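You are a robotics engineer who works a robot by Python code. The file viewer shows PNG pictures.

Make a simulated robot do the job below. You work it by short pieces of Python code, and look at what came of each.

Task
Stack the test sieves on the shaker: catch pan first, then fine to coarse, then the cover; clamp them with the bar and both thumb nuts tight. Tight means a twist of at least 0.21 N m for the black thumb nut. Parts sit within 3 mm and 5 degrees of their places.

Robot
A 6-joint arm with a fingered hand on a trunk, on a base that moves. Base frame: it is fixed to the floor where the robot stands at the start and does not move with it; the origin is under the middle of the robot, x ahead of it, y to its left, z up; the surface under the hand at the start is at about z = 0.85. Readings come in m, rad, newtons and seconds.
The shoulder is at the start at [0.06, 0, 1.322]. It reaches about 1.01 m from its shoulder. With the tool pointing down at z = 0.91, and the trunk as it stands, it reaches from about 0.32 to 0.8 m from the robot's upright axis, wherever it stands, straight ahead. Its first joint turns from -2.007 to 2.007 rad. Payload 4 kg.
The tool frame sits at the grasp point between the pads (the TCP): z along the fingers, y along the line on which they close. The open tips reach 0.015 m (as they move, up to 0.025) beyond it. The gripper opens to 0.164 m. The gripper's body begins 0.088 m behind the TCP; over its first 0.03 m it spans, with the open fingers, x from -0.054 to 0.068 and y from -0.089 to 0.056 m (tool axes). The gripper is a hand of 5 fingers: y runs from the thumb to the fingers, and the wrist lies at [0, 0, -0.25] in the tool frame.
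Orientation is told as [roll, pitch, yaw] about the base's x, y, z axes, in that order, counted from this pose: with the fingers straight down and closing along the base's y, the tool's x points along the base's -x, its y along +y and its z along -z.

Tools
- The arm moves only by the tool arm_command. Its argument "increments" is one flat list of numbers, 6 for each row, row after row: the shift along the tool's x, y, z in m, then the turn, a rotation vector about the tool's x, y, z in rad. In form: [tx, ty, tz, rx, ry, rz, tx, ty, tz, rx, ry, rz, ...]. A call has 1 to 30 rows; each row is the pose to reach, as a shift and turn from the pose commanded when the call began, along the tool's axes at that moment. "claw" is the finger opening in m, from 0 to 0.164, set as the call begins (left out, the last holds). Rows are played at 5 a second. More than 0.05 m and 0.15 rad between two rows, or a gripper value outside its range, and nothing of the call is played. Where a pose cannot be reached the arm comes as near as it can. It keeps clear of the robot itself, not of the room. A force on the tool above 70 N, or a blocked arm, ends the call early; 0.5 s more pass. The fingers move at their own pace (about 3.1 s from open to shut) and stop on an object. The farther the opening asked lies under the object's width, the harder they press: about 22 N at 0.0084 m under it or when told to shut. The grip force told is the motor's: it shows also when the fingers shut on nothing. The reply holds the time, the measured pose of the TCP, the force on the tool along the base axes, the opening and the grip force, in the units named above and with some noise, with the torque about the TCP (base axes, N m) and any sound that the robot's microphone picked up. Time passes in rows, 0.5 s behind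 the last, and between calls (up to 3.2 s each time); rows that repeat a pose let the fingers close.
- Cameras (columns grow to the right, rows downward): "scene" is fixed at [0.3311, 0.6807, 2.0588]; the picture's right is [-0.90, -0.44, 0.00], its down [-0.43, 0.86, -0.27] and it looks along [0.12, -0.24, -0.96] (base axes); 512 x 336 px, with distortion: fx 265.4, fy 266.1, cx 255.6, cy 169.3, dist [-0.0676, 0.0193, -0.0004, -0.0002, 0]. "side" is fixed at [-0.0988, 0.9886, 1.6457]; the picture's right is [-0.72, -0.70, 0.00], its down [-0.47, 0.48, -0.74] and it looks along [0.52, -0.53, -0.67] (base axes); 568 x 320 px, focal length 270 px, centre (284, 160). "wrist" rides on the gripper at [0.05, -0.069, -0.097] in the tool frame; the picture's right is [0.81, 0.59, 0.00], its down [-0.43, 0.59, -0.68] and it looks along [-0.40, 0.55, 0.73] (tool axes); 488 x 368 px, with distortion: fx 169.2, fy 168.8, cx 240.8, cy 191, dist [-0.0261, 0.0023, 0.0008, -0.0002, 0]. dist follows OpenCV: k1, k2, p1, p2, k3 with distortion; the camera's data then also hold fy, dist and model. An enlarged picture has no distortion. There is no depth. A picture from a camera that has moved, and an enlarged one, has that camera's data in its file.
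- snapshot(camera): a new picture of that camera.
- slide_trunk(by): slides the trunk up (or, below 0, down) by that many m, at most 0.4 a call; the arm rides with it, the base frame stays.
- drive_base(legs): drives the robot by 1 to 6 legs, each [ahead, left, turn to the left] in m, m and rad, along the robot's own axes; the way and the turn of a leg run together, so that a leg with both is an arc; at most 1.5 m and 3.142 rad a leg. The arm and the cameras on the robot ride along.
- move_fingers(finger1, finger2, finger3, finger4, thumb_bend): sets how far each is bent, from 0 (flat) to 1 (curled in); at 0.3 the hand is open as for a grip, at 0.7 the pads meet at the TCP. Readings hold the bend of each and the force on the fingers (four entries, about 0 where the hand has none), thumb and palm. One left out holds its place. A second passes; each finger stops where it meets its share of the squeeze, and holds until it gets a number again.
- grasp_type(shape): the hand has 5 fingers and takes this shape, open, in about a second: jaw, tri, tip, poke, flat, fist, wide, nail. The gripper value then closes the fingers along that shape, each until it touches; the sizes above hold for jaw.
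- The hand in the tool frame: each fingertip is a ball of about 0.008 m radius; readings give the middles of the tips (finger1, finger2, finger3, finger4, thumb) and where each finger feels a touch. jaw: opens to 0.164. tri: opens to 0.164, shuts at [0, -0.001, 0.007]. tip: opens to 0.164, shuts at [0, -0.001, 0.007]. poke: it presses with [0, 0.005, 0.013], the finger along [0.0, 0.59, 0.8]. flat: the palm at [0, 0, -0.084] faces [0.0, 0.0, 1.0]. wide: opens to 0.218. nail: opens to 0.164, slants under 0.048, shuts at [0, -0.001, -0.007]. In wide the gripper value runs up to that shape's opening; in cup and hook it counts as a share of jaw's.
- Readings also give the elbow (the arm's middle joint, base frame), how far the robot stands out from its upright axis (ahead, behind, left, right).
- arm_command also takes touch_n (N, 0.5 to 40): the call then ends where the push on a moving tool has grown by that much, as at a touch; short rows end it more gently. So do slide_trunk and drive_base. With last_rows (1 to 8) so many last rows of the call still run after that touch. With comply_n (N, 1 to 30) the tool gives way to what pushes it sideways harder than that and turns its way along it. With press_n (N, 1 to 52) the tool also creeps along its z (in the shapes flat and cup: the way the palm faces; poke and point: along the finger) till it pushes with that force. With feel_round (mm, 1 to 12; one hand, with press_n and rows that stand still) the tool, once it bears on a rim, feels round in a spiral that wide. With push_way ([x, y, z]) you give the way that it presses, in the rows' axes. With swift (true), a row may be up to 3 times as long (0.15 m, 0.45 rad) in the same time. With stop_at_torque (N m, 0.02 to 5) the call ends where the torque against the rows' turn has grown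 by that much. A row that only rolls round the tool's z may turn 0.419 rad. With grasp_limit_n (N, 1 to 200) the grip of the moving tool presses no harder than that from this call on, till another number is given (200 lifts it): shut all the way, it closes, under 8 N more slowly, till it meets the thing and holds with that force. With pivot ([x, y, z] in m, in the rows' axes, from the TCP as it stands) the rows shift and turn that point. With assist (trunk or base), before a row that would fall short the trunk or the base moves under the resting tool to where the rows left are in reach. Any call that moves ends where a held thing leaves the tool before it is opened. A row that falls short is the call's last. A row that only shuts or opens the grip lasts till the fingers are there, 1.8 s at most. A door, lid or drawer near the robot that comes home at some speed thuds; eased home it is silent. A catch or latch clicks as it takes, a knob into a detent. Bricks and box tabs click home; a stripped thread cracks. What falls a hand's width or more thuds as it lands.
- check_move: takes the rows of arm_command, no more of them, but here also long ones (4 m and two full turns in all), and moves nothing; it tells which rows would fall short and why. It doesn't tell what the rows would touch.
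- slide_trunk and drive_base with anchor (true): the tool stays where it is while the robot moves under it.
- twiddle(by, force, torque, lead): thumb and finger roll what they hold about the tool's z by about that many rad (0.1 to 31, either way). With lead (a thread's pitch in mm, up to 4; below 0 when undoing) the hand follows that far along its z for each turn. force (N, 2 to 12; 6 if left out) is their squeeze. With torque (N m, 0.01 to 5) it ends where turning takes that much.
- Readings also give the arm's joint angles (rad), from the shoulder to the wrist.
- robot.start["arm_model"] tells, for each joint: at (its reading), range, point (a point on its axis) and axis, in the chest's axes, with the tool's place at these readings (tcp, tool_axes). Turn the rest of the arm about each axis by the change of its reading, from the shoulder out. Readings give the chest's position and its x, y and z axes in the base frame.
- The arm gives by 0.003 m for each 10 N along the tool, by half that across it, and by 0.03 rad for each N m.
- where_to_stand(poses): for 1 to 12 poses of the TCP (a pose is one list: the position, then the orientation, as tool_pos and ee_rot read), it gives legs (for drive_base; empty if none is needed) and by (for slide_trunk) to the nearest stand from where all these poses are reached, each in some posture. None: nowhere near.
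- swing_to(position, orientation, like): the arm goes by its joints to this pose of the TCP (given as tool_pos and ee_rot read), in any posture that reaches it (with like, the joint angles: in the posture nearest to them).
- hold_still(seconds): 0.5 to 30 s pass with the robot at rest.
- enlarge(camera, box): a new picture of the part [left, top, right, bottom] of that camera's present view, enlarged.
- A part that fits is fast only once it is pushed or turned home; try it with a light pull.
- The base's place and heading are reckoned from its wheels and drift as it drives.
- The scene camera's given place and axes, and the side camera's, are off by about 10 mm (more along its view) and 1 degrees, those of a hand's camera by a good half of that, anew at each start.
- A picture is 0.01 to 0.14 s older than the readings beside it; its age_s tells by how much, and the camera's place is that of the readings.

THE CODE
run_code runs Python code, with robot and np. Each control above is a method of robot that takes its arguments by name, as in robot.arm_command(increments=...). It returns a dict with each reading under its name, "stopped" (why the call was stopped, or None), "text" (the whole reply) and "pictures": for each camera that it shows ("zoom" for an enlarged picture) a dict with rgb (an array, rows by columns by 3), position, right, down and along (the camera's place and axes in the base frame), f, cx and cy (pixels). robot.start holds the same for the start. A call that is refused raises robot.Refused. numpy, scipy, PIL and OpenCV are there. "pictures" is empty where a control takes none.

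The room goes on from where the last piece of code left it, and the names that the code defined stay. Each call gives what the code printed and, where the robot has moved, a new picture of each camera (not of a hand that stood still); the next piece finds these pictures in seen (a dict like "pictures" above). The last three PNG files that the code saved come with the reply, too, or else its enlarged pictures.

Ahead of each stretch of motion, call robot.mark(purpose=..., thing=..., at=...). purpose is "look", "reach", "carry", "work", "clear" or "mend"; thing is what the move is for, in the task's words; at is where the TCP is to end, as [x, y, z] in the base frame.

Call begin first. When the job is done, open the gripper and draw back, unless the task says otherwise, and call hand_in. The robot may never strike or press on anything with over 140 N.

Request:
begin()

```text
The code runs in /workdir/runs/start0.
time: 0.0
tool_pos: [0.499, 0.1434, 1.2164]
ee_rot: [-0.001, 0.001, -0.001]
wrist_force: [1.0, 0.6, 1.0]
ft_torque: [-0.01, -0.03, -0.01]
gripper_width: 0.1638
finger_force: 0.2
shape: jaw
bend: [0.3, 0.3, 0.3, 0.3, 0.3]
finger forces: [0.1, 0.0, 0.0, 0.0, 0.0, 0.0]
fingertips: [[0.0852, -0.028, 0.0068], [0.0527, 0.0734, 0.0066], [-0.0527, 0.0732, 0.0067], [-0.0844, -0.0279, 0.0075], [0.0, -0.0905, 0.0072]]
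joint angles: [-0.314, 0.187, 0.0, 1.979, 0.0, 0.976, -1.257]
elbow: [0.1598, 0.0331, 1.6622]
trunk travel left (down, up): [-0.85, 0.14]
robot x, y, heading: [-0.0013, -0.0012, -0.002]
stands out: [0.596, 0.308, 0.308, 0.308]
chest position: [0.001, 0.0021, 1.3205]
chest axes: [[1.0, 0.0, -0.0011], [0.0, 1.0, -0.0013], [0.0011, 0.0013, 1.0]]
at 0 s; pictures: scene, wrist, side
```

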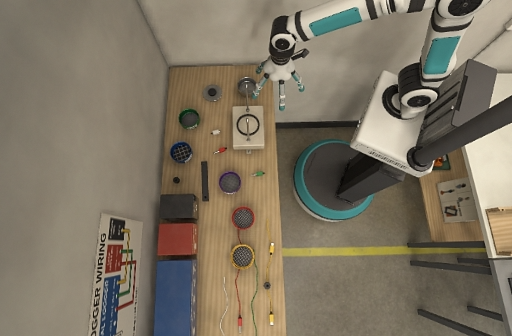

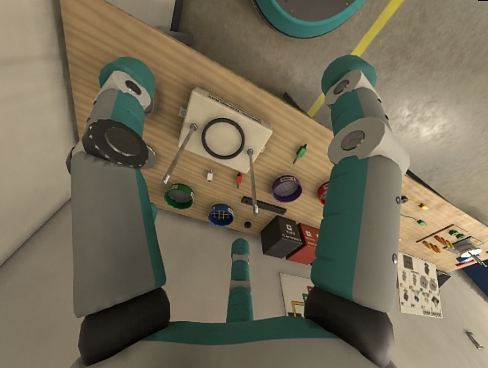

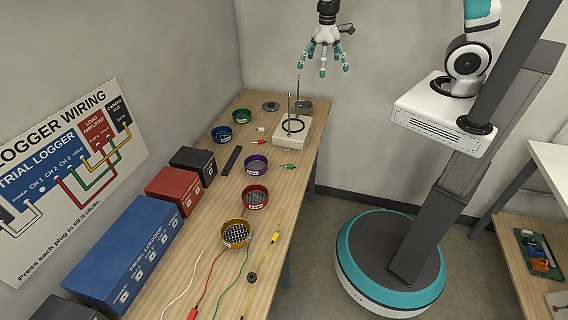

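```python
import json
for k,v in robot.start.items():
    if k not in('pictures','text'): print(k, v)
for k,p in robot.start['pictures'].items():
    print(k,{a:b for a,b in p.items() if a!='rgb'})
z1=robot.enlarge(camera='scene',box=[160,65,280,165])
z2=robot.enlarge(camera='scene',box=[160,135,280,280])
z3=robot.enlarge(camera='side',box=[200,65,330,165])
print(z1['text'])
print({a:b for a,b in z1['pictures']['zoom'].items() if a!='rgb'}, z1['pictures']['zoom']['rgb'].shape)
```

```text
stopped None
time 0.0
tool_pos [0.499, 0.1434, 1.2164]
ee_rot [-0.001, 0.001, -0.001]
wrist_force [1.0, 0.6, 1.0]
ft_torque [-0.01, -0.03, -0.01]
gripper_width 0.1638
finger_force 0.2
shape jaw
bend [0.3, 0.3, 0.3, 0.3, 0.3]
finger forces [0.1, 0.0, 0.0, 0.0, 0.0, 0.0]
fingertips [[0.0852, -0.028, 0.0068], [0.0527, 0.0734, 0.0066], [-0.0527, 0.0732, 0.0067], [-0.0844, -0.0279, 0.0075], [0.0, -0.0905, 0.0072]]
joint angles [-0.314, 0.187, 0.0, 1.979, 0.0, 0.976, -1.257]
elbow [0.1598, 0.0331, 1.6622]
trunk travel left (down, up) [-0.85, 0.14]
robot x, y, heading [-0.0013, -0.0012, -0.002]
stands out [0.596, 0.308, 0.308, 0.308]
chest position [0.001, 0.0021, 1.3205]
chest axes [[1.0, 0.0, -0.0011], [0.0, 1.0, -0.0013], [0.0011, 0.0013, 1.0]]
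arm_model {'at': [-0.31364, 0.18658, 0.0, 1.97885, 0.00035, 0.97616, -1.25751], 'range': [[-1.95477, 1.95477], [-0.31416, 2.70526], [0.0, 0.0], [0.03491, 2.56563], [-2.86234, 2.86234], [-1.41372, 1.41372], [-3.00197, 3.00197]], 'point': [[0.0587, -0.0016, -0.0996], [0.0586, -0.0017, 0.0004], [0.0772, 0.0042, 0.1044], [0.1569, 0.0298, 0.3399], [0.2796, 0.0697, 0.2999], [0.4964, 0.1401, 0.1463], [0.4965, 0.1402, 0.0763]], 'axis': [[0.0011, 0.0013, -1.0], [-0.3085, 0.9512, 0.0009], [0.0, 0.0, 0.0], [-0.3085, 0.9512, 0.0009], [0.7886, 0.2563, -0.559], [-0.3083, 0.9513, 0.0013], [0.0011, 0.0017, -1.0]], 'slides': [False, False, False, False, False, False, False], 'tcp': [0.4967, 0.1405, -0.1037], 'tool_axes': [[-1.0, -0.0001, -0.0011], [-0.0001, 1.0, 0.0017], [0.0011, 0.0017, -1.0]]}
scene {'position': array([0.3311, 0.6807, 2.0588]), 'right': array([-0.8961, -0.4439,  0.    ]), 'down': array([-0.4271,  0.8621, -0.2727]), 'along': array([ 0.1211, -0.2444, -0.9621]), 'f': 265.4, 'cx': 255.6, 'cy': 169.3, 'fy': 266.1, 'dist': array([-0.0676,  0.0193, -0.0004, -0.0002,  0.    ]), 'model': 'radial', 'age_s': 0.04}
wrist {'position': array([0.4503, 0.0749, 1.3142]), 'right': array([-0.8088,  0.5881,  0.0013]), 'down': array([0.4348, 0.5963, 0.6749]), 'along': array([ 0.3961,  0.5464, -0.7379]), 'f': 169.2, 'cx': 240.8, 'cy': 191.0, 'fy': 168.8, 'dist': array([-0.0261,  0.0023,  0.0008, -0.0002,  0.    ]), 'model': 'radial', 'age_s': 0.032}
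side {'position': array([-0.0988,  0.9886,  1.6457]), 'right': array([-0.7183, -0.6957,  0.    ]), 'down': array([-0.4668,  0.482 , -0.7414]), 'along': array([ 0.5158, -0.5326, -0.6711]), 'f': 269.9, 'cx': 284.0, 'cy': 160.0, 'age_s': 0.094}
3.28 times; it has an f, cx and cy of its own
{'position': array([0.3311, 0.6807, 2.0588]), 'right': array([-0.8961, -0.4439,  0.    ]), 'down': array([-0.4271,  0.8621, -0.2727]), 'along': array([ 0.1211, -0.2444, -0.9621]), 'f': 869.3, 'cx': 375.0, 'cy': 346.6, 'age_s': 0.04} (333, 512, 3)
at 0 s; pictures: 002_zoom.png, 003_zoom.png, 004_zoom.png
```

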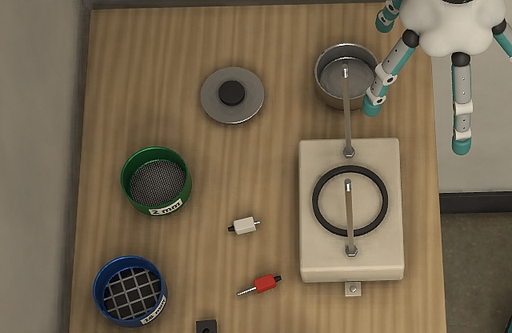

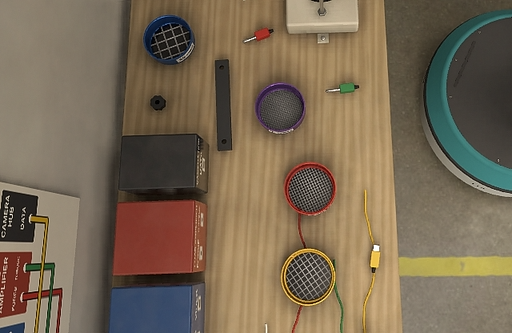

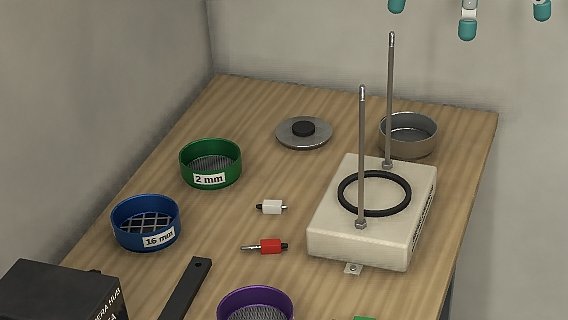

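```python
z4=robot.enlarge(camera='side',box=[205,145,295,200])
z5=robot.enlarge(camera='side',box=[205,180,305,255])
z6=robot.enlarge(camera='side',box=[205,240,305,315])
```

```text
at 0 s; pictures: 005_zoom.png, 006_zoom.png, 007_zoom.png
```

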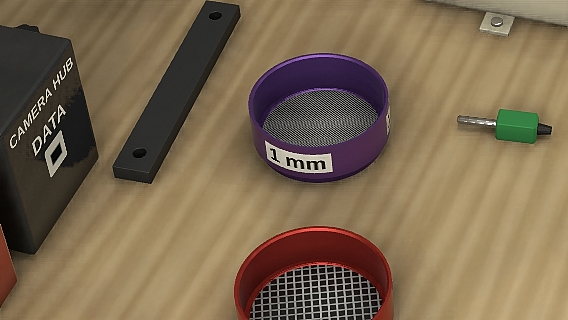

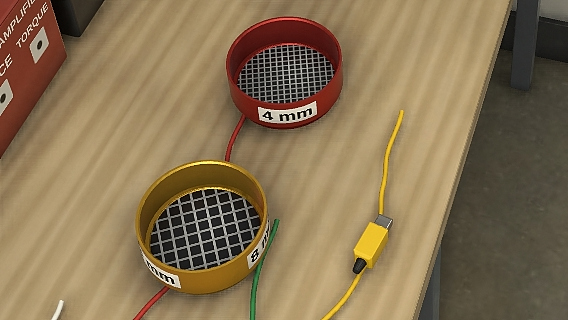

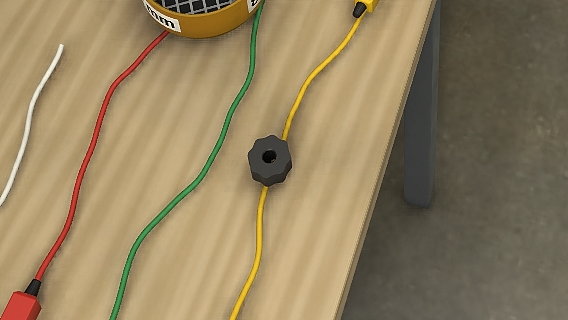

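```python
z7=robot.enlarge(camera='scene',box=[200,230,300,330])
z8=robot.enlarge(camera='wrist',box=[150,80,330,240])
z9=robot.enlarge(camera='wrist',box=[380,170,488,280])
```

```text
at 0 s; pictures: 008_zoom.png, 009_zoom.png, 010_zoom.png
```

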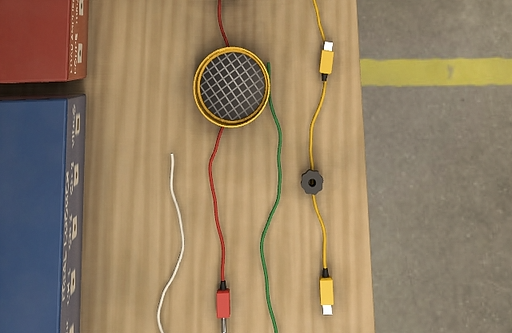

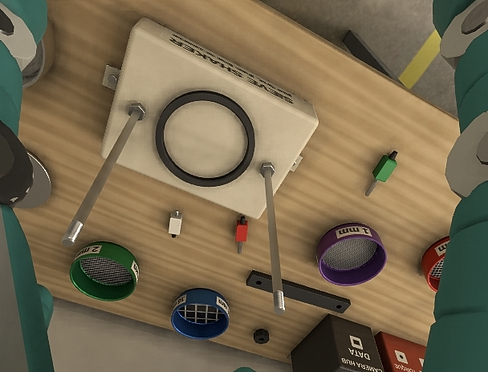

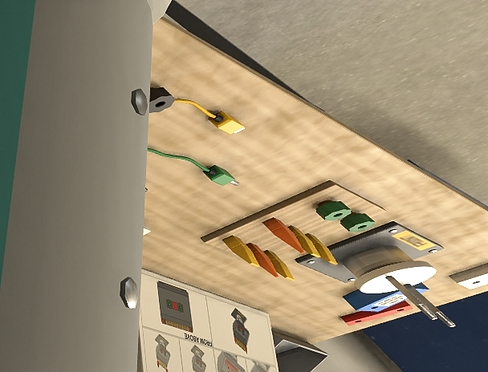

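```python
import cv2
from PIL import Image, ImageDraw
from scipy.spatial.transform import Rotation as Rot
from scipy.optimize import least_squares
np.set_printoptions(precision=4,suppress=True,linewidth=150)
def camR(p):
    M=np.array([p['right'],p['down'],p['along']],float)
    U,_,Vt=np.linalg.svd(M); return U@Vt
def ray(p,u,v):
    fx=p['f'];fy=p.get('fy',fx)
    if 'dist' in p and p['dist'] is not None:
        K=np.array([[fx,0,p['cx']],[0,fy,p['cy']],[0,0,1]])
        x,y=cv2.undistortPoints(np.array([[[u,v]]],float),K,np.array(p['dist'],float))[0,0]
    else:
        x=(u-p['cx'])/fx;y=(v-p['cy'])/fy
    d=camR(p).T@np.array([x,y,1.]);return np.array(p['position'],float),d/np.linalg.norm(d)
def onz(p,u,v,z):
    o,d=ray(p,u,v);return o+d*(z-o[2])/d[2]
def proj(p,X):
    X=np.atleast_2d(X);c=(X-p['position'])@camR(p).T
    x=c[:,0]/c[:,2];y=c[:,1]/c[:,2]
    if 'dist' in p and p['dist'] is not None:
        k1,k2,p1,p2,k3=p['dist'];r2=x*x+y*y;g=1+k1*r2+k2*r2**2+k3*r2**3
        x,y=x*g+2*p1*x*y+p2*(r2+2*x*x),y*g+p1*(r2+2*y*y)+2*p2*x*y
    return np.c_[p['f']*x+p['cx'],p.get('fy',p['f'])*y+p['cy']]
def tri(obs):
    A=np.zeros((3,3));b=np.zeros(3);rs=[]
    for p,u,v in obs:
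        o,d=ray(p,u,v);M=np.eye(3)-np.outer(d,d);A+=M;b+=M@o;rs.append((o,M))
    X=np.linalg.solve(A,b);return X,[float(np.linalg.norm(M@(X-o))) for o,M in rs]
def Z(cam,box):
    return robot.enlarge(camera=cam,box=[int(round(b)) for b in box])['pictures']['zoom']
def save(p,name,s=2):
    im=Image.fromarray(np.asarray(p['rgb']).astype(np.uint8));im=im.resize((im.width*s,im.height*s),Image.LANCZOS);im.save(name)
S0=robot.start['pictures']
sc_sh=Z('scene',[205,90,290,146]); sd_sh=Z('side',[250,68,330,152]); wr_sh=Z('wrist',[160,80,290,220])
for p in(sc_sh,sd_sh,wr_sh): print({a:b for a,b in p.items() if a!='rgb'},p['rgb'].shape)
save(sc_sh,'a.png');save(sd_sh,'b.png');save(wr_sh,'c.png')
```

```text
{'position': array([0.3311, 0.6807, 2.0588]), 'right': array([-0.8961, -0.4439,  0.    ]), 'down': array([-0.4271,  0.8621, -0.2727]), 'along': array([ 0.1211, -0.2444, -0.9621]), 'f': 1563.7, 'cx': 304.2, 'cy': 469.7, 'age_s': 0.04} (333, 512, 3)
{'position': array([-0.0988,  0.9886,  1.6457]), 'right': array([-0.7183, -0.6957,  0.    ]), 'down': array([-0.4668,  0.482 , -0.7414]), 'along': array([ 0.5158, -0.5326, -0.6711]), 'f': 1028.2, 'cx': 261.1, 'cy': 350.5, 'age_s': 0.094} (320, 568, 3)
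{'position': array([0.4503, 0.0749, 1.3142]), 'right': array([-0.8088,  0.5881,  0.0013]), 'down': array([0.4348, 0.5963, 0.6749]), 'along': array([ 0.3961,  0.5464, -0.7379]), 'f': 441.9, 'cx': 286.0, 'cy': 296.0, 'age_s': 0.032} (372, 488, 3)
at 0 s; pictures: a.png, b.png, c.png
```

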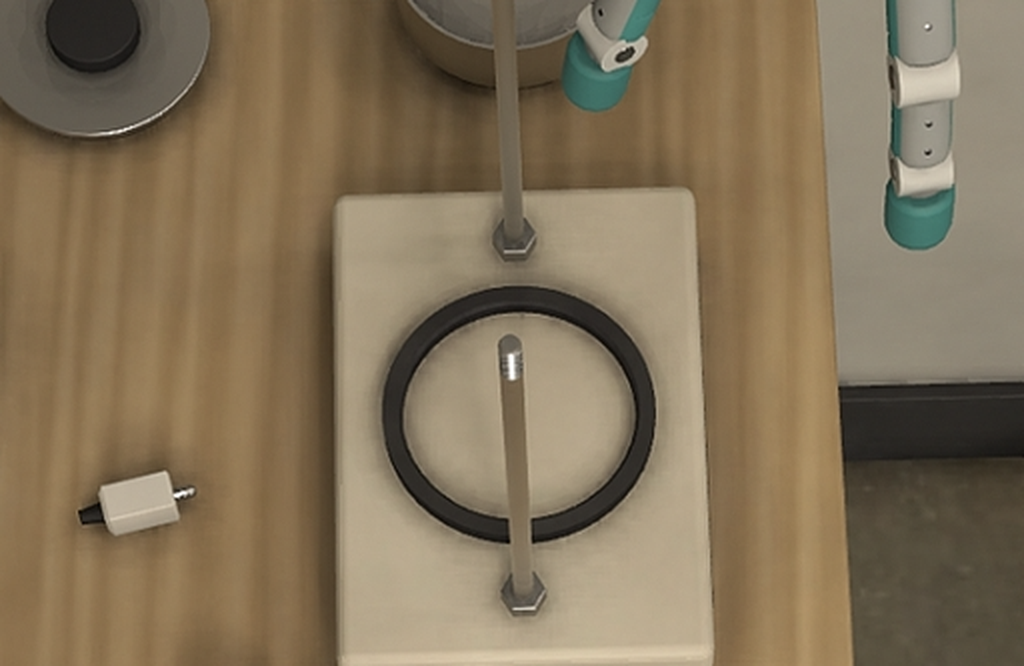

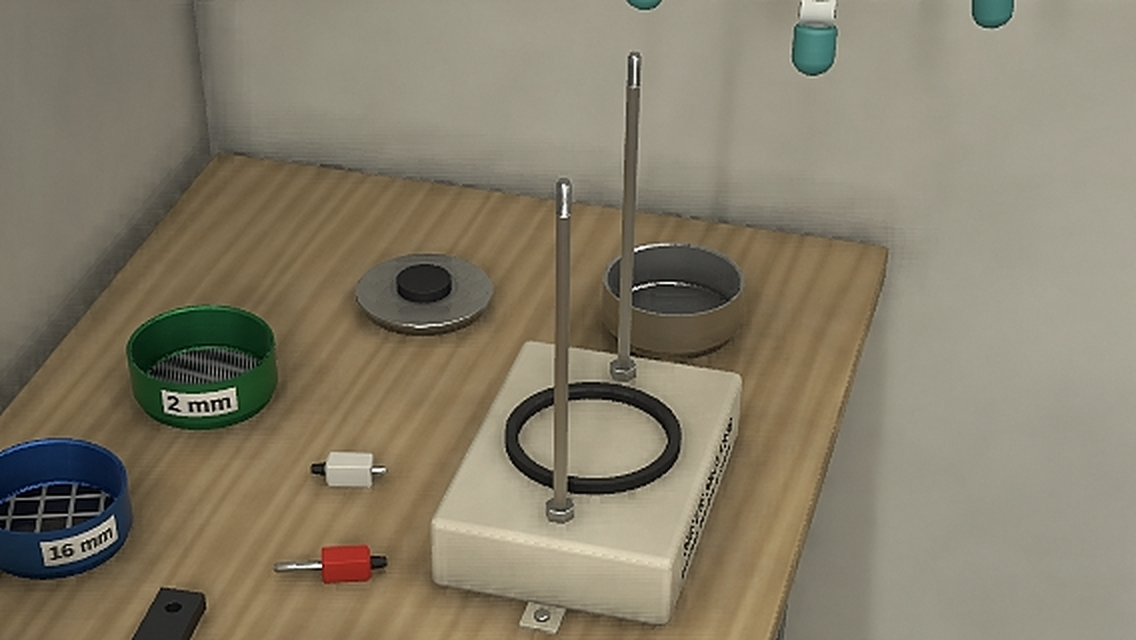

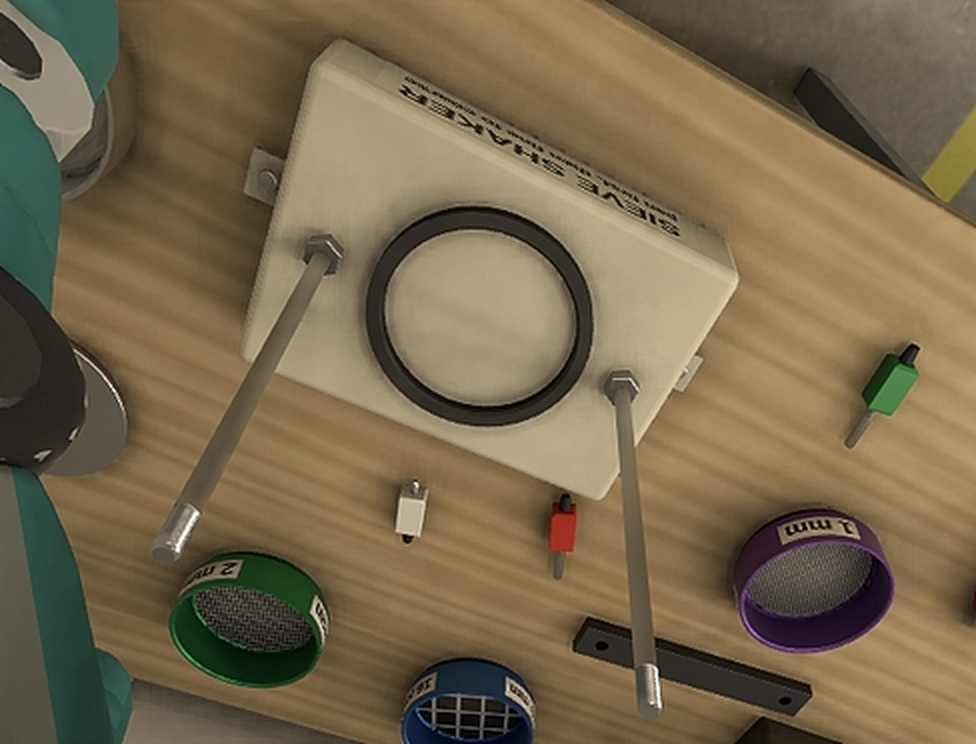

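```python
sc_a=Z('scene',[215,60,300,116]); sc_b=Z('scene',[165,135,250,205]); sd_a=Z('side',[285,35,375,90])
save(sc_a,'a.png');save(sc_b,'b.png');save(sd_a,'c.png')
```

```text
at 0 s; pictures: a.png, b.png, c.png
```

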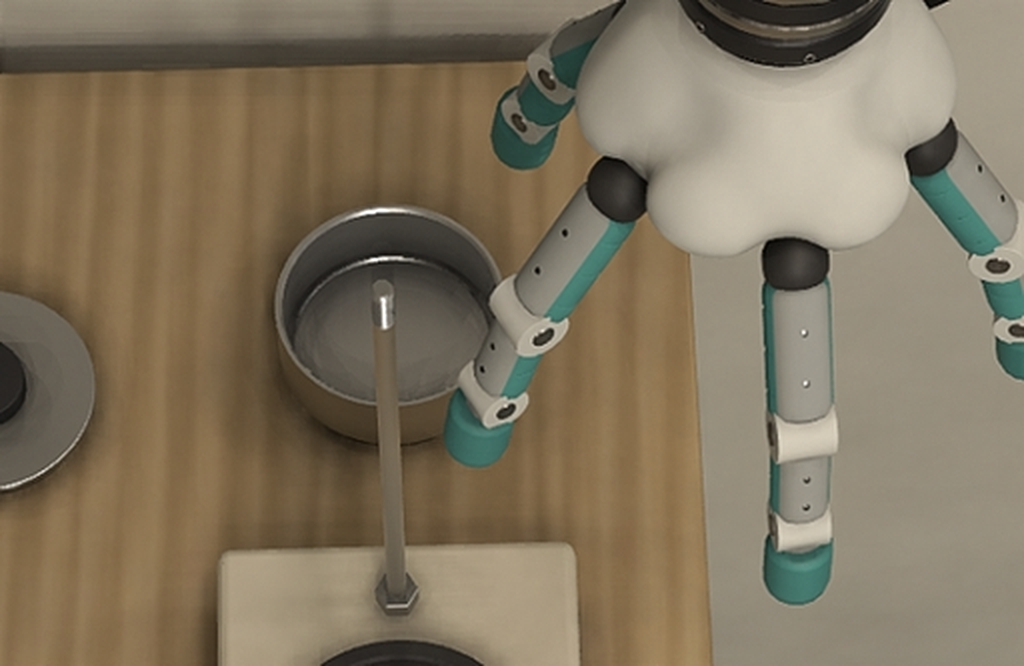

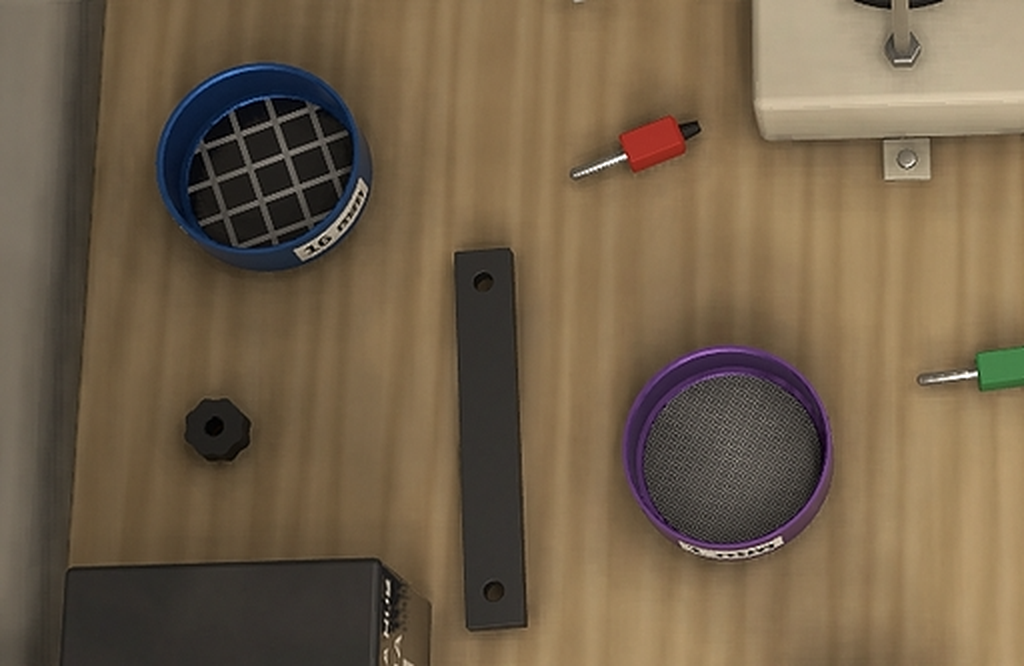

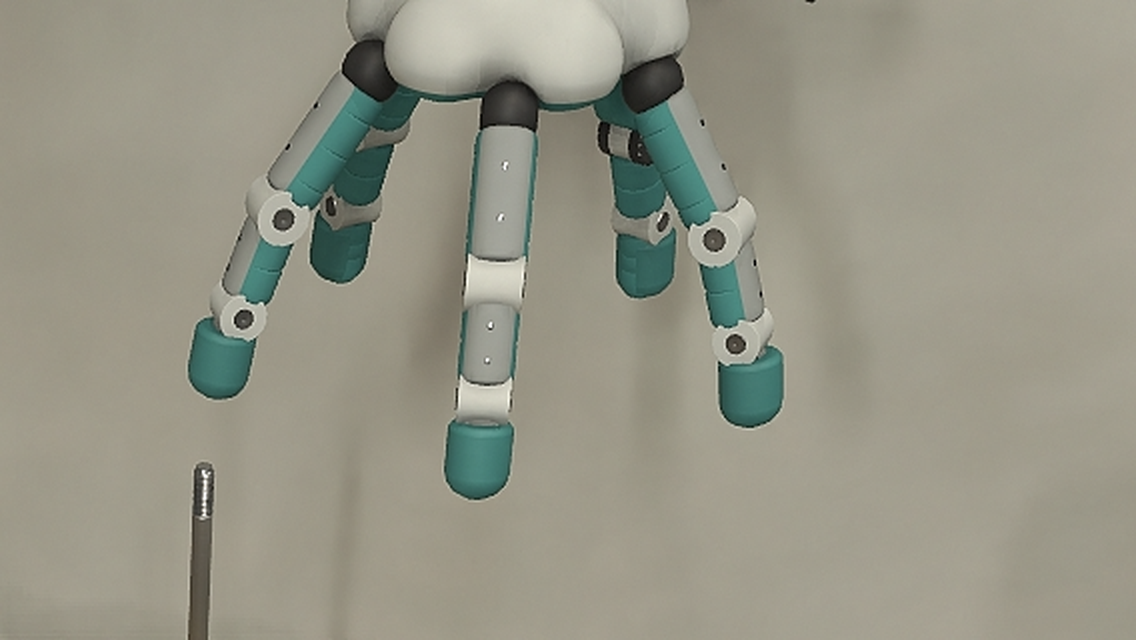

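```python
R0=np.diag([-1.,1,-1])
def Rtool(e): return Rot.from_euler('xyz',e).as_matrix()@R0
for p,c in((sc_sh,'scene'),(sc_a,'scene'),(sc_b,'scene'),(sd_sh,'side'),(sd_a,'side'),(wr_sh,'wrist')): p['cam']=c
zz={}
for n,z,c in(('z1',z1,'scene'),('z2',z2,'scene'),('z3',z3,'side'),('z4',z4,'side'),('z5',z5,'side'),('z6',z6,'side'),('z7',z7,'scene'),('z8',z8,'wrist'),('z9',z9,'wrist')):
    zz[n]=z['pictures']['zoom'];zz[n]['cam']=c
# observations: name, picture, u, v (scale s of the shown picture)
OBS=[]
def ob(n,p,u,v,s=2,w=1.): OBS.append((n,p,u/s,v/s,w))
Rt=Rtool(robot.start['ee_rot']);P=np.array(robot.start['tool_pos'])
KNOWN={'f%d'%(i+1):P+Rt@np.array(t) for i,t in enumerate(robot.start['fingertips'])}
ob('f3',sd_a,218,370,w=.5);ob('f4',sd_a,338,256,w=.5);ob('f2',sd_a,477,468,w=.5);ob('f5',sd_a,644,270,w=.5);ob('f1',sd_a,750,398,w=.5)
ob('f3',sc_a,476,437,w=.5);ob('f2',sc_a,797,572,w=.5);ob('f4',sc_a,522,140,w=.5)
# rod A = far (low y), rod B = near (high y)
ob('Atop',sc_a,383,289);ob('Atop',sd_a,204,468);ob('Atop',sd_sh,634,56);ob('Atop',wr_sh,166,549)
ob('Btop',sc_sh,511,344);ob('Btop',sd_sh,564,182);ob('Btop',wr_sh,651,709)
ob('Abase',sc_sh,514,236);ob('Abase',sd_sh,623,367);ob('Abase',wr_sh,323,256);ob('Abase',sc_a,397,590)
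ob('Bbase',sc_sh,523,591);ob('Bbase',sd_sh,560,507);ob('Bbase',wr_sh,622,387);ob('Bbase',sc_b,902,46)
ob('h1',sc_b,483,281);ob('h1',sd_sh,173,607);ob('h1',wr_sh,601,646);ob('h1',zz['z4'],215,15,1)
ob('h2',sc_b,493,591);ob('h2',wr_sh,783,692);ob('h2',zz['z4'],139,153,1)
ob('screw',sc_b,907,158);ob('screw',sd_sh,542,614);ob('screw',zz['z4'],497,20,1)
ob('redtip',sc_b,573,174);ob('redtip',sd_sh,277,568);ob('redtip',wr_sh,558,575)
ob('grtip',sc_b,921,380);ob('grtip',zz['z4'],459,120,1);ob('grtip',wr_sh,849,444)
ob('nut2',zz['z7'],312,182,1);ob('nut2',zz['z6'],269,156,1);ob('nut2',zz['z9'],162,102,1,w=.5)
ob('nut1',sc_b,214,426);ob('nut1',zz['z8'],261,338,1,w=.5)
ob('wtip',zz['z7'],172,154,1);ob('wtip',zz['z6'],62,45,1)
ob('ytip',zz['z2'],366,189,1);ob('ytip',zz['z5'],402,110,1)
ob('knob',zz['z1'],231,91,1);ob('knob',sd_sh,424,277)
DC={'scene':np.zeros(6),'side':np.zeros(6),'wrist':np.zeros(6)}
def corr(p,D=None):
    d=(D or DC)[p['cam']];M=camR(p);q=dict(p)
    q['position']=np.array(p['position'])+M.T@d[:3]
    M2=Rot.from_rotvec(d[3:]).as_matrix().T@M
    q['right'],q['down'],q['along']=M2;return q
def BA(extra=None,verbose=True):
    global DC,PT
    names=sorted({o[0] for o in OBS}-set(KNOWN))
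    X0=[tri([(o[1],o[2],o[3]) for o in OBS if o[0]==n])[0] for n in names]
    def un(x):
        D={'scene':x[:6],'side':x[6:12],'wrist':x[12:18]};pt=dict(KNOWN);pt.update({n:x[18+3*i:21+3*i] for i,n in enumerate(names)});return D,pt
    def res(x):
        D,pt=un(x);r=[]
        for n,p,u,v,w in OBS: r+=list((proj(corr(p,D),pt[n])[0]-[u,v])*w/0.8)
        for c,s in(('scene',1),('side',1),('wrist',.55)):
            r+=list(D[c][:3]/(np.array([.007,.007,.012])*s))+list(D[c][3:]/(.012*s))
        if extra: r+=list(extra(pt,D))
        return np.array(r)
    s=least_squares(res,np.r_[np.zeros(18),np.ravel(X0)],loss='soft_l1',f_scale=2)
    DC,PT=un(s.x)
    if verbose:
        print(DC)
        for n in names: print(n,PT[n],[np.round(proj(corr(p),PT[n])[0]-[u,v],1).tolist() for m,p,u,v,w in OBS if m==n])
        for n in KNOWN: print(n,[np.round(proj(corr(p),PT[n])[0]-[u,v],1).tolist() for m,p,u,v,w in OBS if m==n])
def ex(pt,D):
    r=list((pt['Atop']-pt['Abase'])[:2]/.0007)+list((pt['Btop']-pt['Bbase'])[:2]/.0007)
    r+=[(pt['Atop'][2]-pt['Btop'][2])/.0005,(pt['Abase'][2]-pt['Bbase'][2])/.0005,(pt['h1'][2]-pt['h2'][2])/.0005,(pt['wtip'][2]-pt['ytip'][2])/.001,(pt['redtip'][2]-pt['grtip'][2])/.001,(pt['nut1'][2]-pt['nut2'][2])/.001]
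    return r
BA(ex)
print(np.linalg.norm(PT['Atop']-PT['Btop']),np.linalg.norm(PT['h1']-PT['h2']))
```

```text
{'scene': array([ 0.0014, -0.0036,  0.0191,  0.0012,  0.0087,  0.0101]), 'side': array([ 0.0012, -0.0052,  0.0091, -0.0069,  0.0048,  0.0078]), 'wrist': array([ 0.0021, -0.0048,  0.0002,  0.0046, -0.0037,  0.0059])}
Abase [0.6282 0.132  0.9129] [[0.1, -0.0], [0.1, -0.2], [-0.0, -0.6], [-0.3, 0.3]]
Atop [0.6281 0.1319 1.1222] [[-0.3, -0.2], [0.3, 0.3], [0.3, -0.3], [0.1, 0.3]]
Bbase [0.5576 0.2676 0.9128] [[0.3, 0.0], [-0.0, -0.3], [-0.2, 0.4], [0.2, 0.3]]
Btop [0.5575 0.2677 1.1224] [[-0.2, 0.1], [0.1, -0.0], [-0.2, -0.3]]
grtip [0.4831 0.4023 0.8633] [[-0.2, 0.2], [-0.2, -0.3], [0.4, -0.7]]
h1 [0.6978 0.4507 0.8667] [[-0.4, -0.3], [-0.1, 0.0], [-0.0, -1.0], [-0.0, 0.6]]
h2 [0.6198 0.5827 0.8664] [[0.1, -0.6], [0.7, 3.3], [0.2, 0.1]]
knob [0.8433 0.1013 0.8765] [[0.2, -0.1], [-0.2, 0.0]]
nut1 [0.7756 0.5716 0.8748] [[0.0, -0.1], [0.6, 0.8]]
nut2 [0.2133 0.7968 0.8749] [[0.4, 0.4], [0.1, -0.1], [-1.8, 0.3]]
redtip [0.6846 0.382  0.8634] [[0.2, 0.0], [-0.4, -0.1], [-0.1, -0.2]]
screw [0.5393 0.3022 0.8628] [[0.0, -0.0], [0.0, -0.4], [-0.0, 0.3]]
wtip [0.3892 0.8448 0.8649] [[0.5, -0.3], [-0.3, 0.0]]
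ytip [0.3289 0.5469 0.8649] [[-0.9, 0.4], [0.4, -0.0]]
f1 [[-0.8, -0.4]]
f2 [[-1.3, 0.0], [-1.6, 0.1]]
f3 [[0.3, 0.1], [0.6, -0.6]]
f4 [[1.3, 0.7], [2.2, 0.0]]
f5 [[0.1, 0.0]]
0.15308775869186791 0.15332008577497136
at 0 s; pictures: none, as the robot has not moved
```

```python
def raw(cam): return S0[cam]
for c in S0: S0[c]['cam']=c
def ZC(cam,X,half=42,src=None):
    p=corr(src or S0[cam]);u,v=proj(p,X)[0];H,W=p['rgb'].shape[:2]
    hv=half*H/W
    u=np.clip(u,half,W-half);v=np.clip(v,hv,H-hv)
    q=Z(cam,[u-half,v-hv,u+half,v+hv]);q['cam']=cam;return q
def crop(p,X,r=90,s=3):
    u,v=proj(corr(p),X)[0];u0=int(round(u-r));v0=int(round(v-r))
    im=Image.fromarray(np.asarray(p['rgb']).astype(np.uint8)).crop((u0,v0,u0+2*r,v0+2*r)).resize((2*r*s,2*r*s),Image.LANCZOS)
    return im,(u0,v0,s)
rough={'pan':(zz['z1'],346,70),'green':(zz['z1'],156,176),'blue':(zz['z1'],129,289),'purple':(zz['z2'],280,106),'red':(zz['z2'],309,187),'yellow':(zz['z2'],308,277),'cover':(zz['z1'],232,95)}
C={}
for n,(p,u,v) in rough.items():
    C[n]=onz(corr(p),u,v,0.895 if n!='cover' else 0.866);print(n,C[n])
ZP={n:{c:ZC(c,C[n],44 if c=='scene' else 48) for c in('scene','side')} for n in C}
def circ(c,r,n=72):
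    a=np.linspace(0,2*np.pi,n,endpoint=False);return np.c_[c[0]+r*np.cos(a),c[1]+r*np.sin(a),np.full(n,c[2])]
def overlay(p,X,curves,r=90,s=3):
    im,(u0,v0,s)=crop(p,X,r,s);d=ImageDraw.Draw(im)
    for cv,col in curves:
        for u,v in proj(corr(p),cv):
            x=(u-u0)*s;y=(v-v0)*s;d.ellipse([x-1,y-1,x+1,y+1],fill=col)
    return im
def sheet(ims,name,cols=2):
    w=max(i.width for i in ims);h=max(i.height for i in ims);rows=(len(ims)+cols-1)//cols
    S=Image.new('RGB',(w*cols,h*rows))
    for k,i in enumerate(ims): S.paste(i,((k%cols)*w,(k//cols)*h))
    S.save(name)
sheet([overlay(ZP[n][c],C[n],[(circ(C[n],.044,36),'white')]) for n in('pan','purple') for c in('scene','side')],'a.png')
sheet([overlay(ZP[n][c],C[n],[(circ(C[n],.044,36),'white')]) for n in('cover','green') for c in('scene','side')],'b.png')
sheet([overlay(ZP[n][c],C[n],[(circ(C[n],.044,36),'white')],r=110,s=2) for n in('red','yellow','blue') for c in('scene','side')],'c.png')
```

```text
pan [0.6965 0.0034 0.895 ]
green [0.8668 0.2813 0.895 ]
blue [0.8147 0.449  0.895 ]
purple [0.5474 0.4762 0.895 ]
red [0.4264 0.592  0.895 ]
yellow [0.3562 0.7374 0.895 ]
cover [0.8433 0.1019 0.866 ]
at 0 s; pictures: a.png, b.png, c.png
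```

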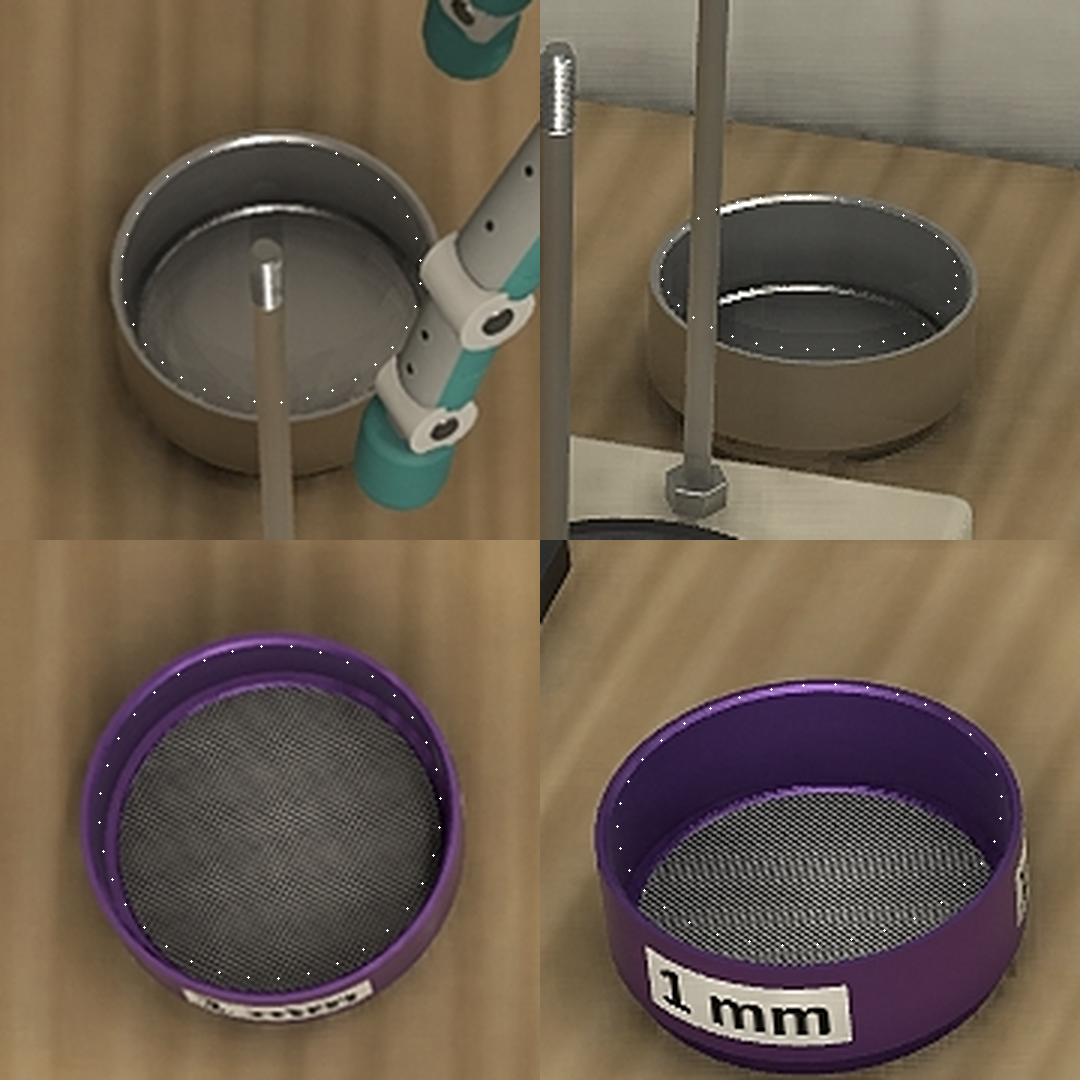

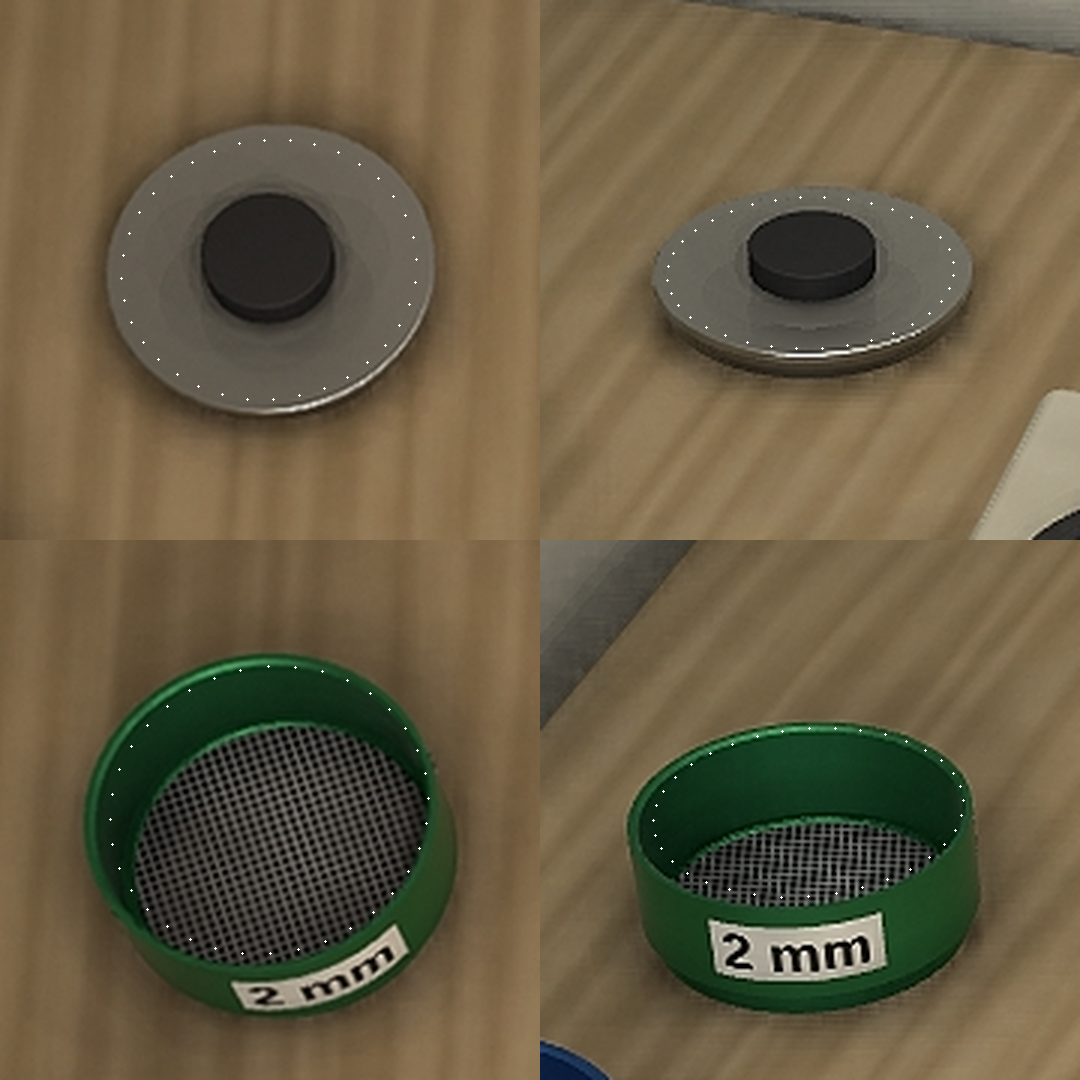

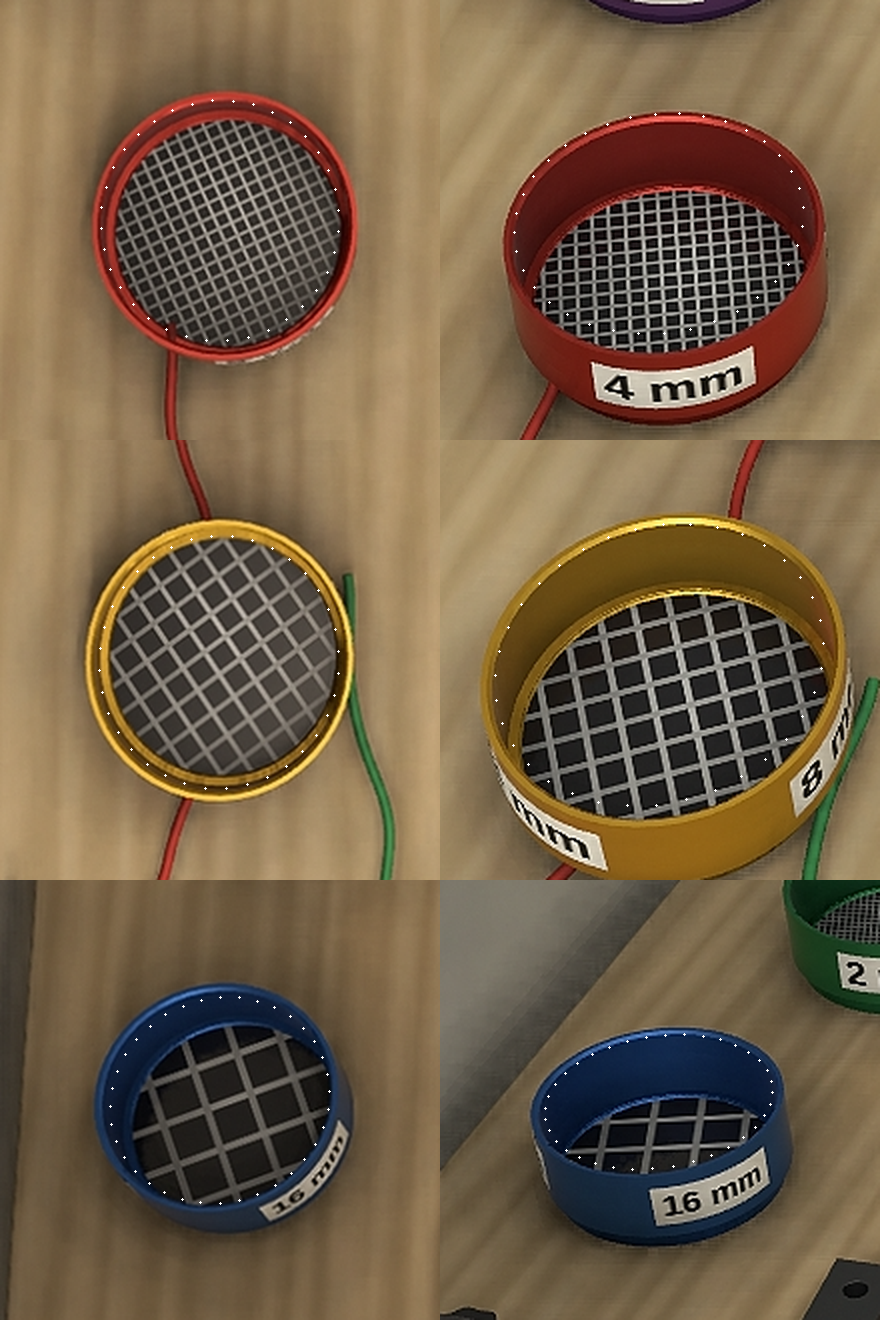

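```python
RP={'pan':(90,3,0,[(110,275),(275,131),(250,420)],[(649,278),(977,283),(812,194),(810,364)]),
'purple':(90,3,1,[(82,820),(463,810),(270,633),(275,1005)],[(595,830),(1024,830),(820,680),(800,975)]),
'cover':(90,3,0,[(107,272),(435,265),(272,124),(268,412)],[(653,275),(972,270),(815,185),(810,355)]),
'green':(90,3,1,[(85,825),(270,654),(437,800),(250,975)],[(629,825),(974,805),(815,722),(790,912)]),
'red':(110,2,0,[(93,228),(357,225),(226,92),(222,360)],[(503,240),(824,228),(670,112),(660,360)]),
'yellow':(110,2,1,[(86,660),(354,660),(220,519),(220,801)],[(481,690),(848,660),(690,514),(650,827)]),
'blue':(110,2,2,[(95,1100),(340,1090),(222,983),(212,1208)],[(531,1110),(784,1090),(675,1028),(645,1180)])}
RIM={}
for n,(r,s,row,a,b) in RP.items():
    L=[]
    for col,(c,pts) in enumerate((('scene',a),('side',b))):
        _,(u0,v0,_s)=crop(ZP[n][c],C[n],r,s);T=2*r*s
        L+=[(ZP[n][c],u0+(x-col*T)/s,v0+(y-row*T)/s) for x,y in pts]
    RIM[n]=L
def fitc(L,x0,z=None,r=None):
    def f(x):
        zz_=x[2] if z is None else z;rr=x[3] if r is None else r
        return [np.linalg.norm(onz(corr(p),u,v,zz_)[:2]-x[:2])-rr for p,u,v in L]+[1e-4*(x[2]-x0[2]),1e-4*(x[3]-x0[3])]
    s=least_squares(f,x0);return s.x,np.round(s.fun[:-2]*1000,1)
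F={}
for n in RIM:
    F[n],e=fitc(RIM[n],np.r_[C[n],.048]);print(n,F[n],e)
# ring: top inner / outer edges
ringo=[(sc_sh,384/2,412/2),(sc_sh,656/2,412/2),(sc_sh,515/2,286/2),(sd_sh,505/2,438/2),(sd_sh,682/2,436/2),(sd_sh,598/2,382/2),(wr_sh,366/2,305/2),(wr_sh,593/2,325/2),(wr_sh,490/2,426/2)]
ringi=[(sc_sh,402/2,415/2),(sc_sh,637/2,412/2),(sc_sh,500/2,518/2),(sd_sh,520/2,438/2),(sd_sh,668/2,436/2),(sd_sh,590/2,478/2),(wr_sh,384/2,310/2),(wr_sh,577/2,325/2),(wr_sh,472/2,228/2)]
mid=(PT['Abase']+PT['Bbase'])/2;print(mid)
RIM['ringo']=ringo;RIM['ringi']=ringi
print(fitc(ringo,np.r_[mid,.058]),fitc(ringi,np.r_[mid,.05]))
d=PT['Bbase']-PT['Abase'];print(np.degrees(np.arctan2(d[1],d[0])))
d=PT['h2']-PT['h1'];print(np.degrees(np.arctan2(d[1],d[0])))
for u,v in[(169,66),(273,64),(284,335),(155,335)]: print(onz(corr(S0['scene']),u,v,.856))
```

```text
pan [0.6951 0.0032 0.8934 0.0487] [ 0.   0.1  0.2  0.1  0.2 -0.3 -0.3]
purple [0.5465 0.477  0.8925 0.0494] [-0.2 -0.1 -0.  -0.1 -0.  -0.1  0.3  0.3]
cover [0.8426 0.1017 0.8675 0.0489] [-0.1 -0.  -0.2 -0.2  0.  -0.1  0.3  0.4]
green [0.8689 0.2827 0.8934 0.0491] [-0.1 -0.  -0.5  0.1 -0.3  0.1  0.4  0.4]
red [0.4242 0.5926 0.8919 0.0491] [-0.2 -0.2 -0.  -0.  -0.1 -0.1  0.3  0.3]
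yellow [0.3563 0.7364 0.8916 0.0492] [ 0.3 -0.2 -0.1  0.2 -0.1  0.5 -0.3 -0.4]
blue [0.8185 0.4472 0.8914 0.0492] [-0.1  0.5 -0.7 -1.1  0.3 -0.4  0.7  0.8]
[0.5929 0.1998 0.9129]
(array([0.5926, 0.2001, 0.9148, 0.0538]), array([-0.7,  0. , -0.2,  0.4,  0.4, -0.1,  0.1, -0.6,  0.6])) (array([0.5924, 0.2001, 0.9133, 0.0458]), array([ 0.5,  0.4,  0.4, -0.8, -0.2,  0.1,  0.1, -0.3, -0.3]))
117.51175715966366
120.59859055217686
[1.1339 0.0525 0.856 ]
[ 0.6414 -0.1963  0.856 ]
[0.0705 0.9403 0.856 ]
[0.5394 1.1693 0.856 ]
at 0 s; pictures: none, as the robot has not moved
```

```python
e1=Z('side',[255,150,385,320]);e1['cam']='side'
e2=Z('side',[270,0,390,90]);e2['cam']='side'
e3=Z('scene',[150,160,220,230]);e3['cam']='scene'
save(e1,'a.png');save(e2,'b.png');save(e3,'c.png')
y=np.radians(-62.5)
print(robot.where_to_stand(poses=[[.7756,.5716,.875,0,0,y],[.8689,.2827,.89,0,0,y],[.8185,.4472,.89,0,0,y],[.2133,.7968,.875,0,0,y],[.5927,.2,1.19,0,0,y],[.5927,.2,.94,0,0,y],[.695,.003,.89,0,0,y],[.8426,.1017,.88,0,0,y]])['text'])
```

```text
legs: [[0.225, 0.15, 0.0], [0.0, 0.0, 0.524]]
by: -0.1
at 0 s; pictures: scene, wrist, side, a.png, b.png, c.png
```

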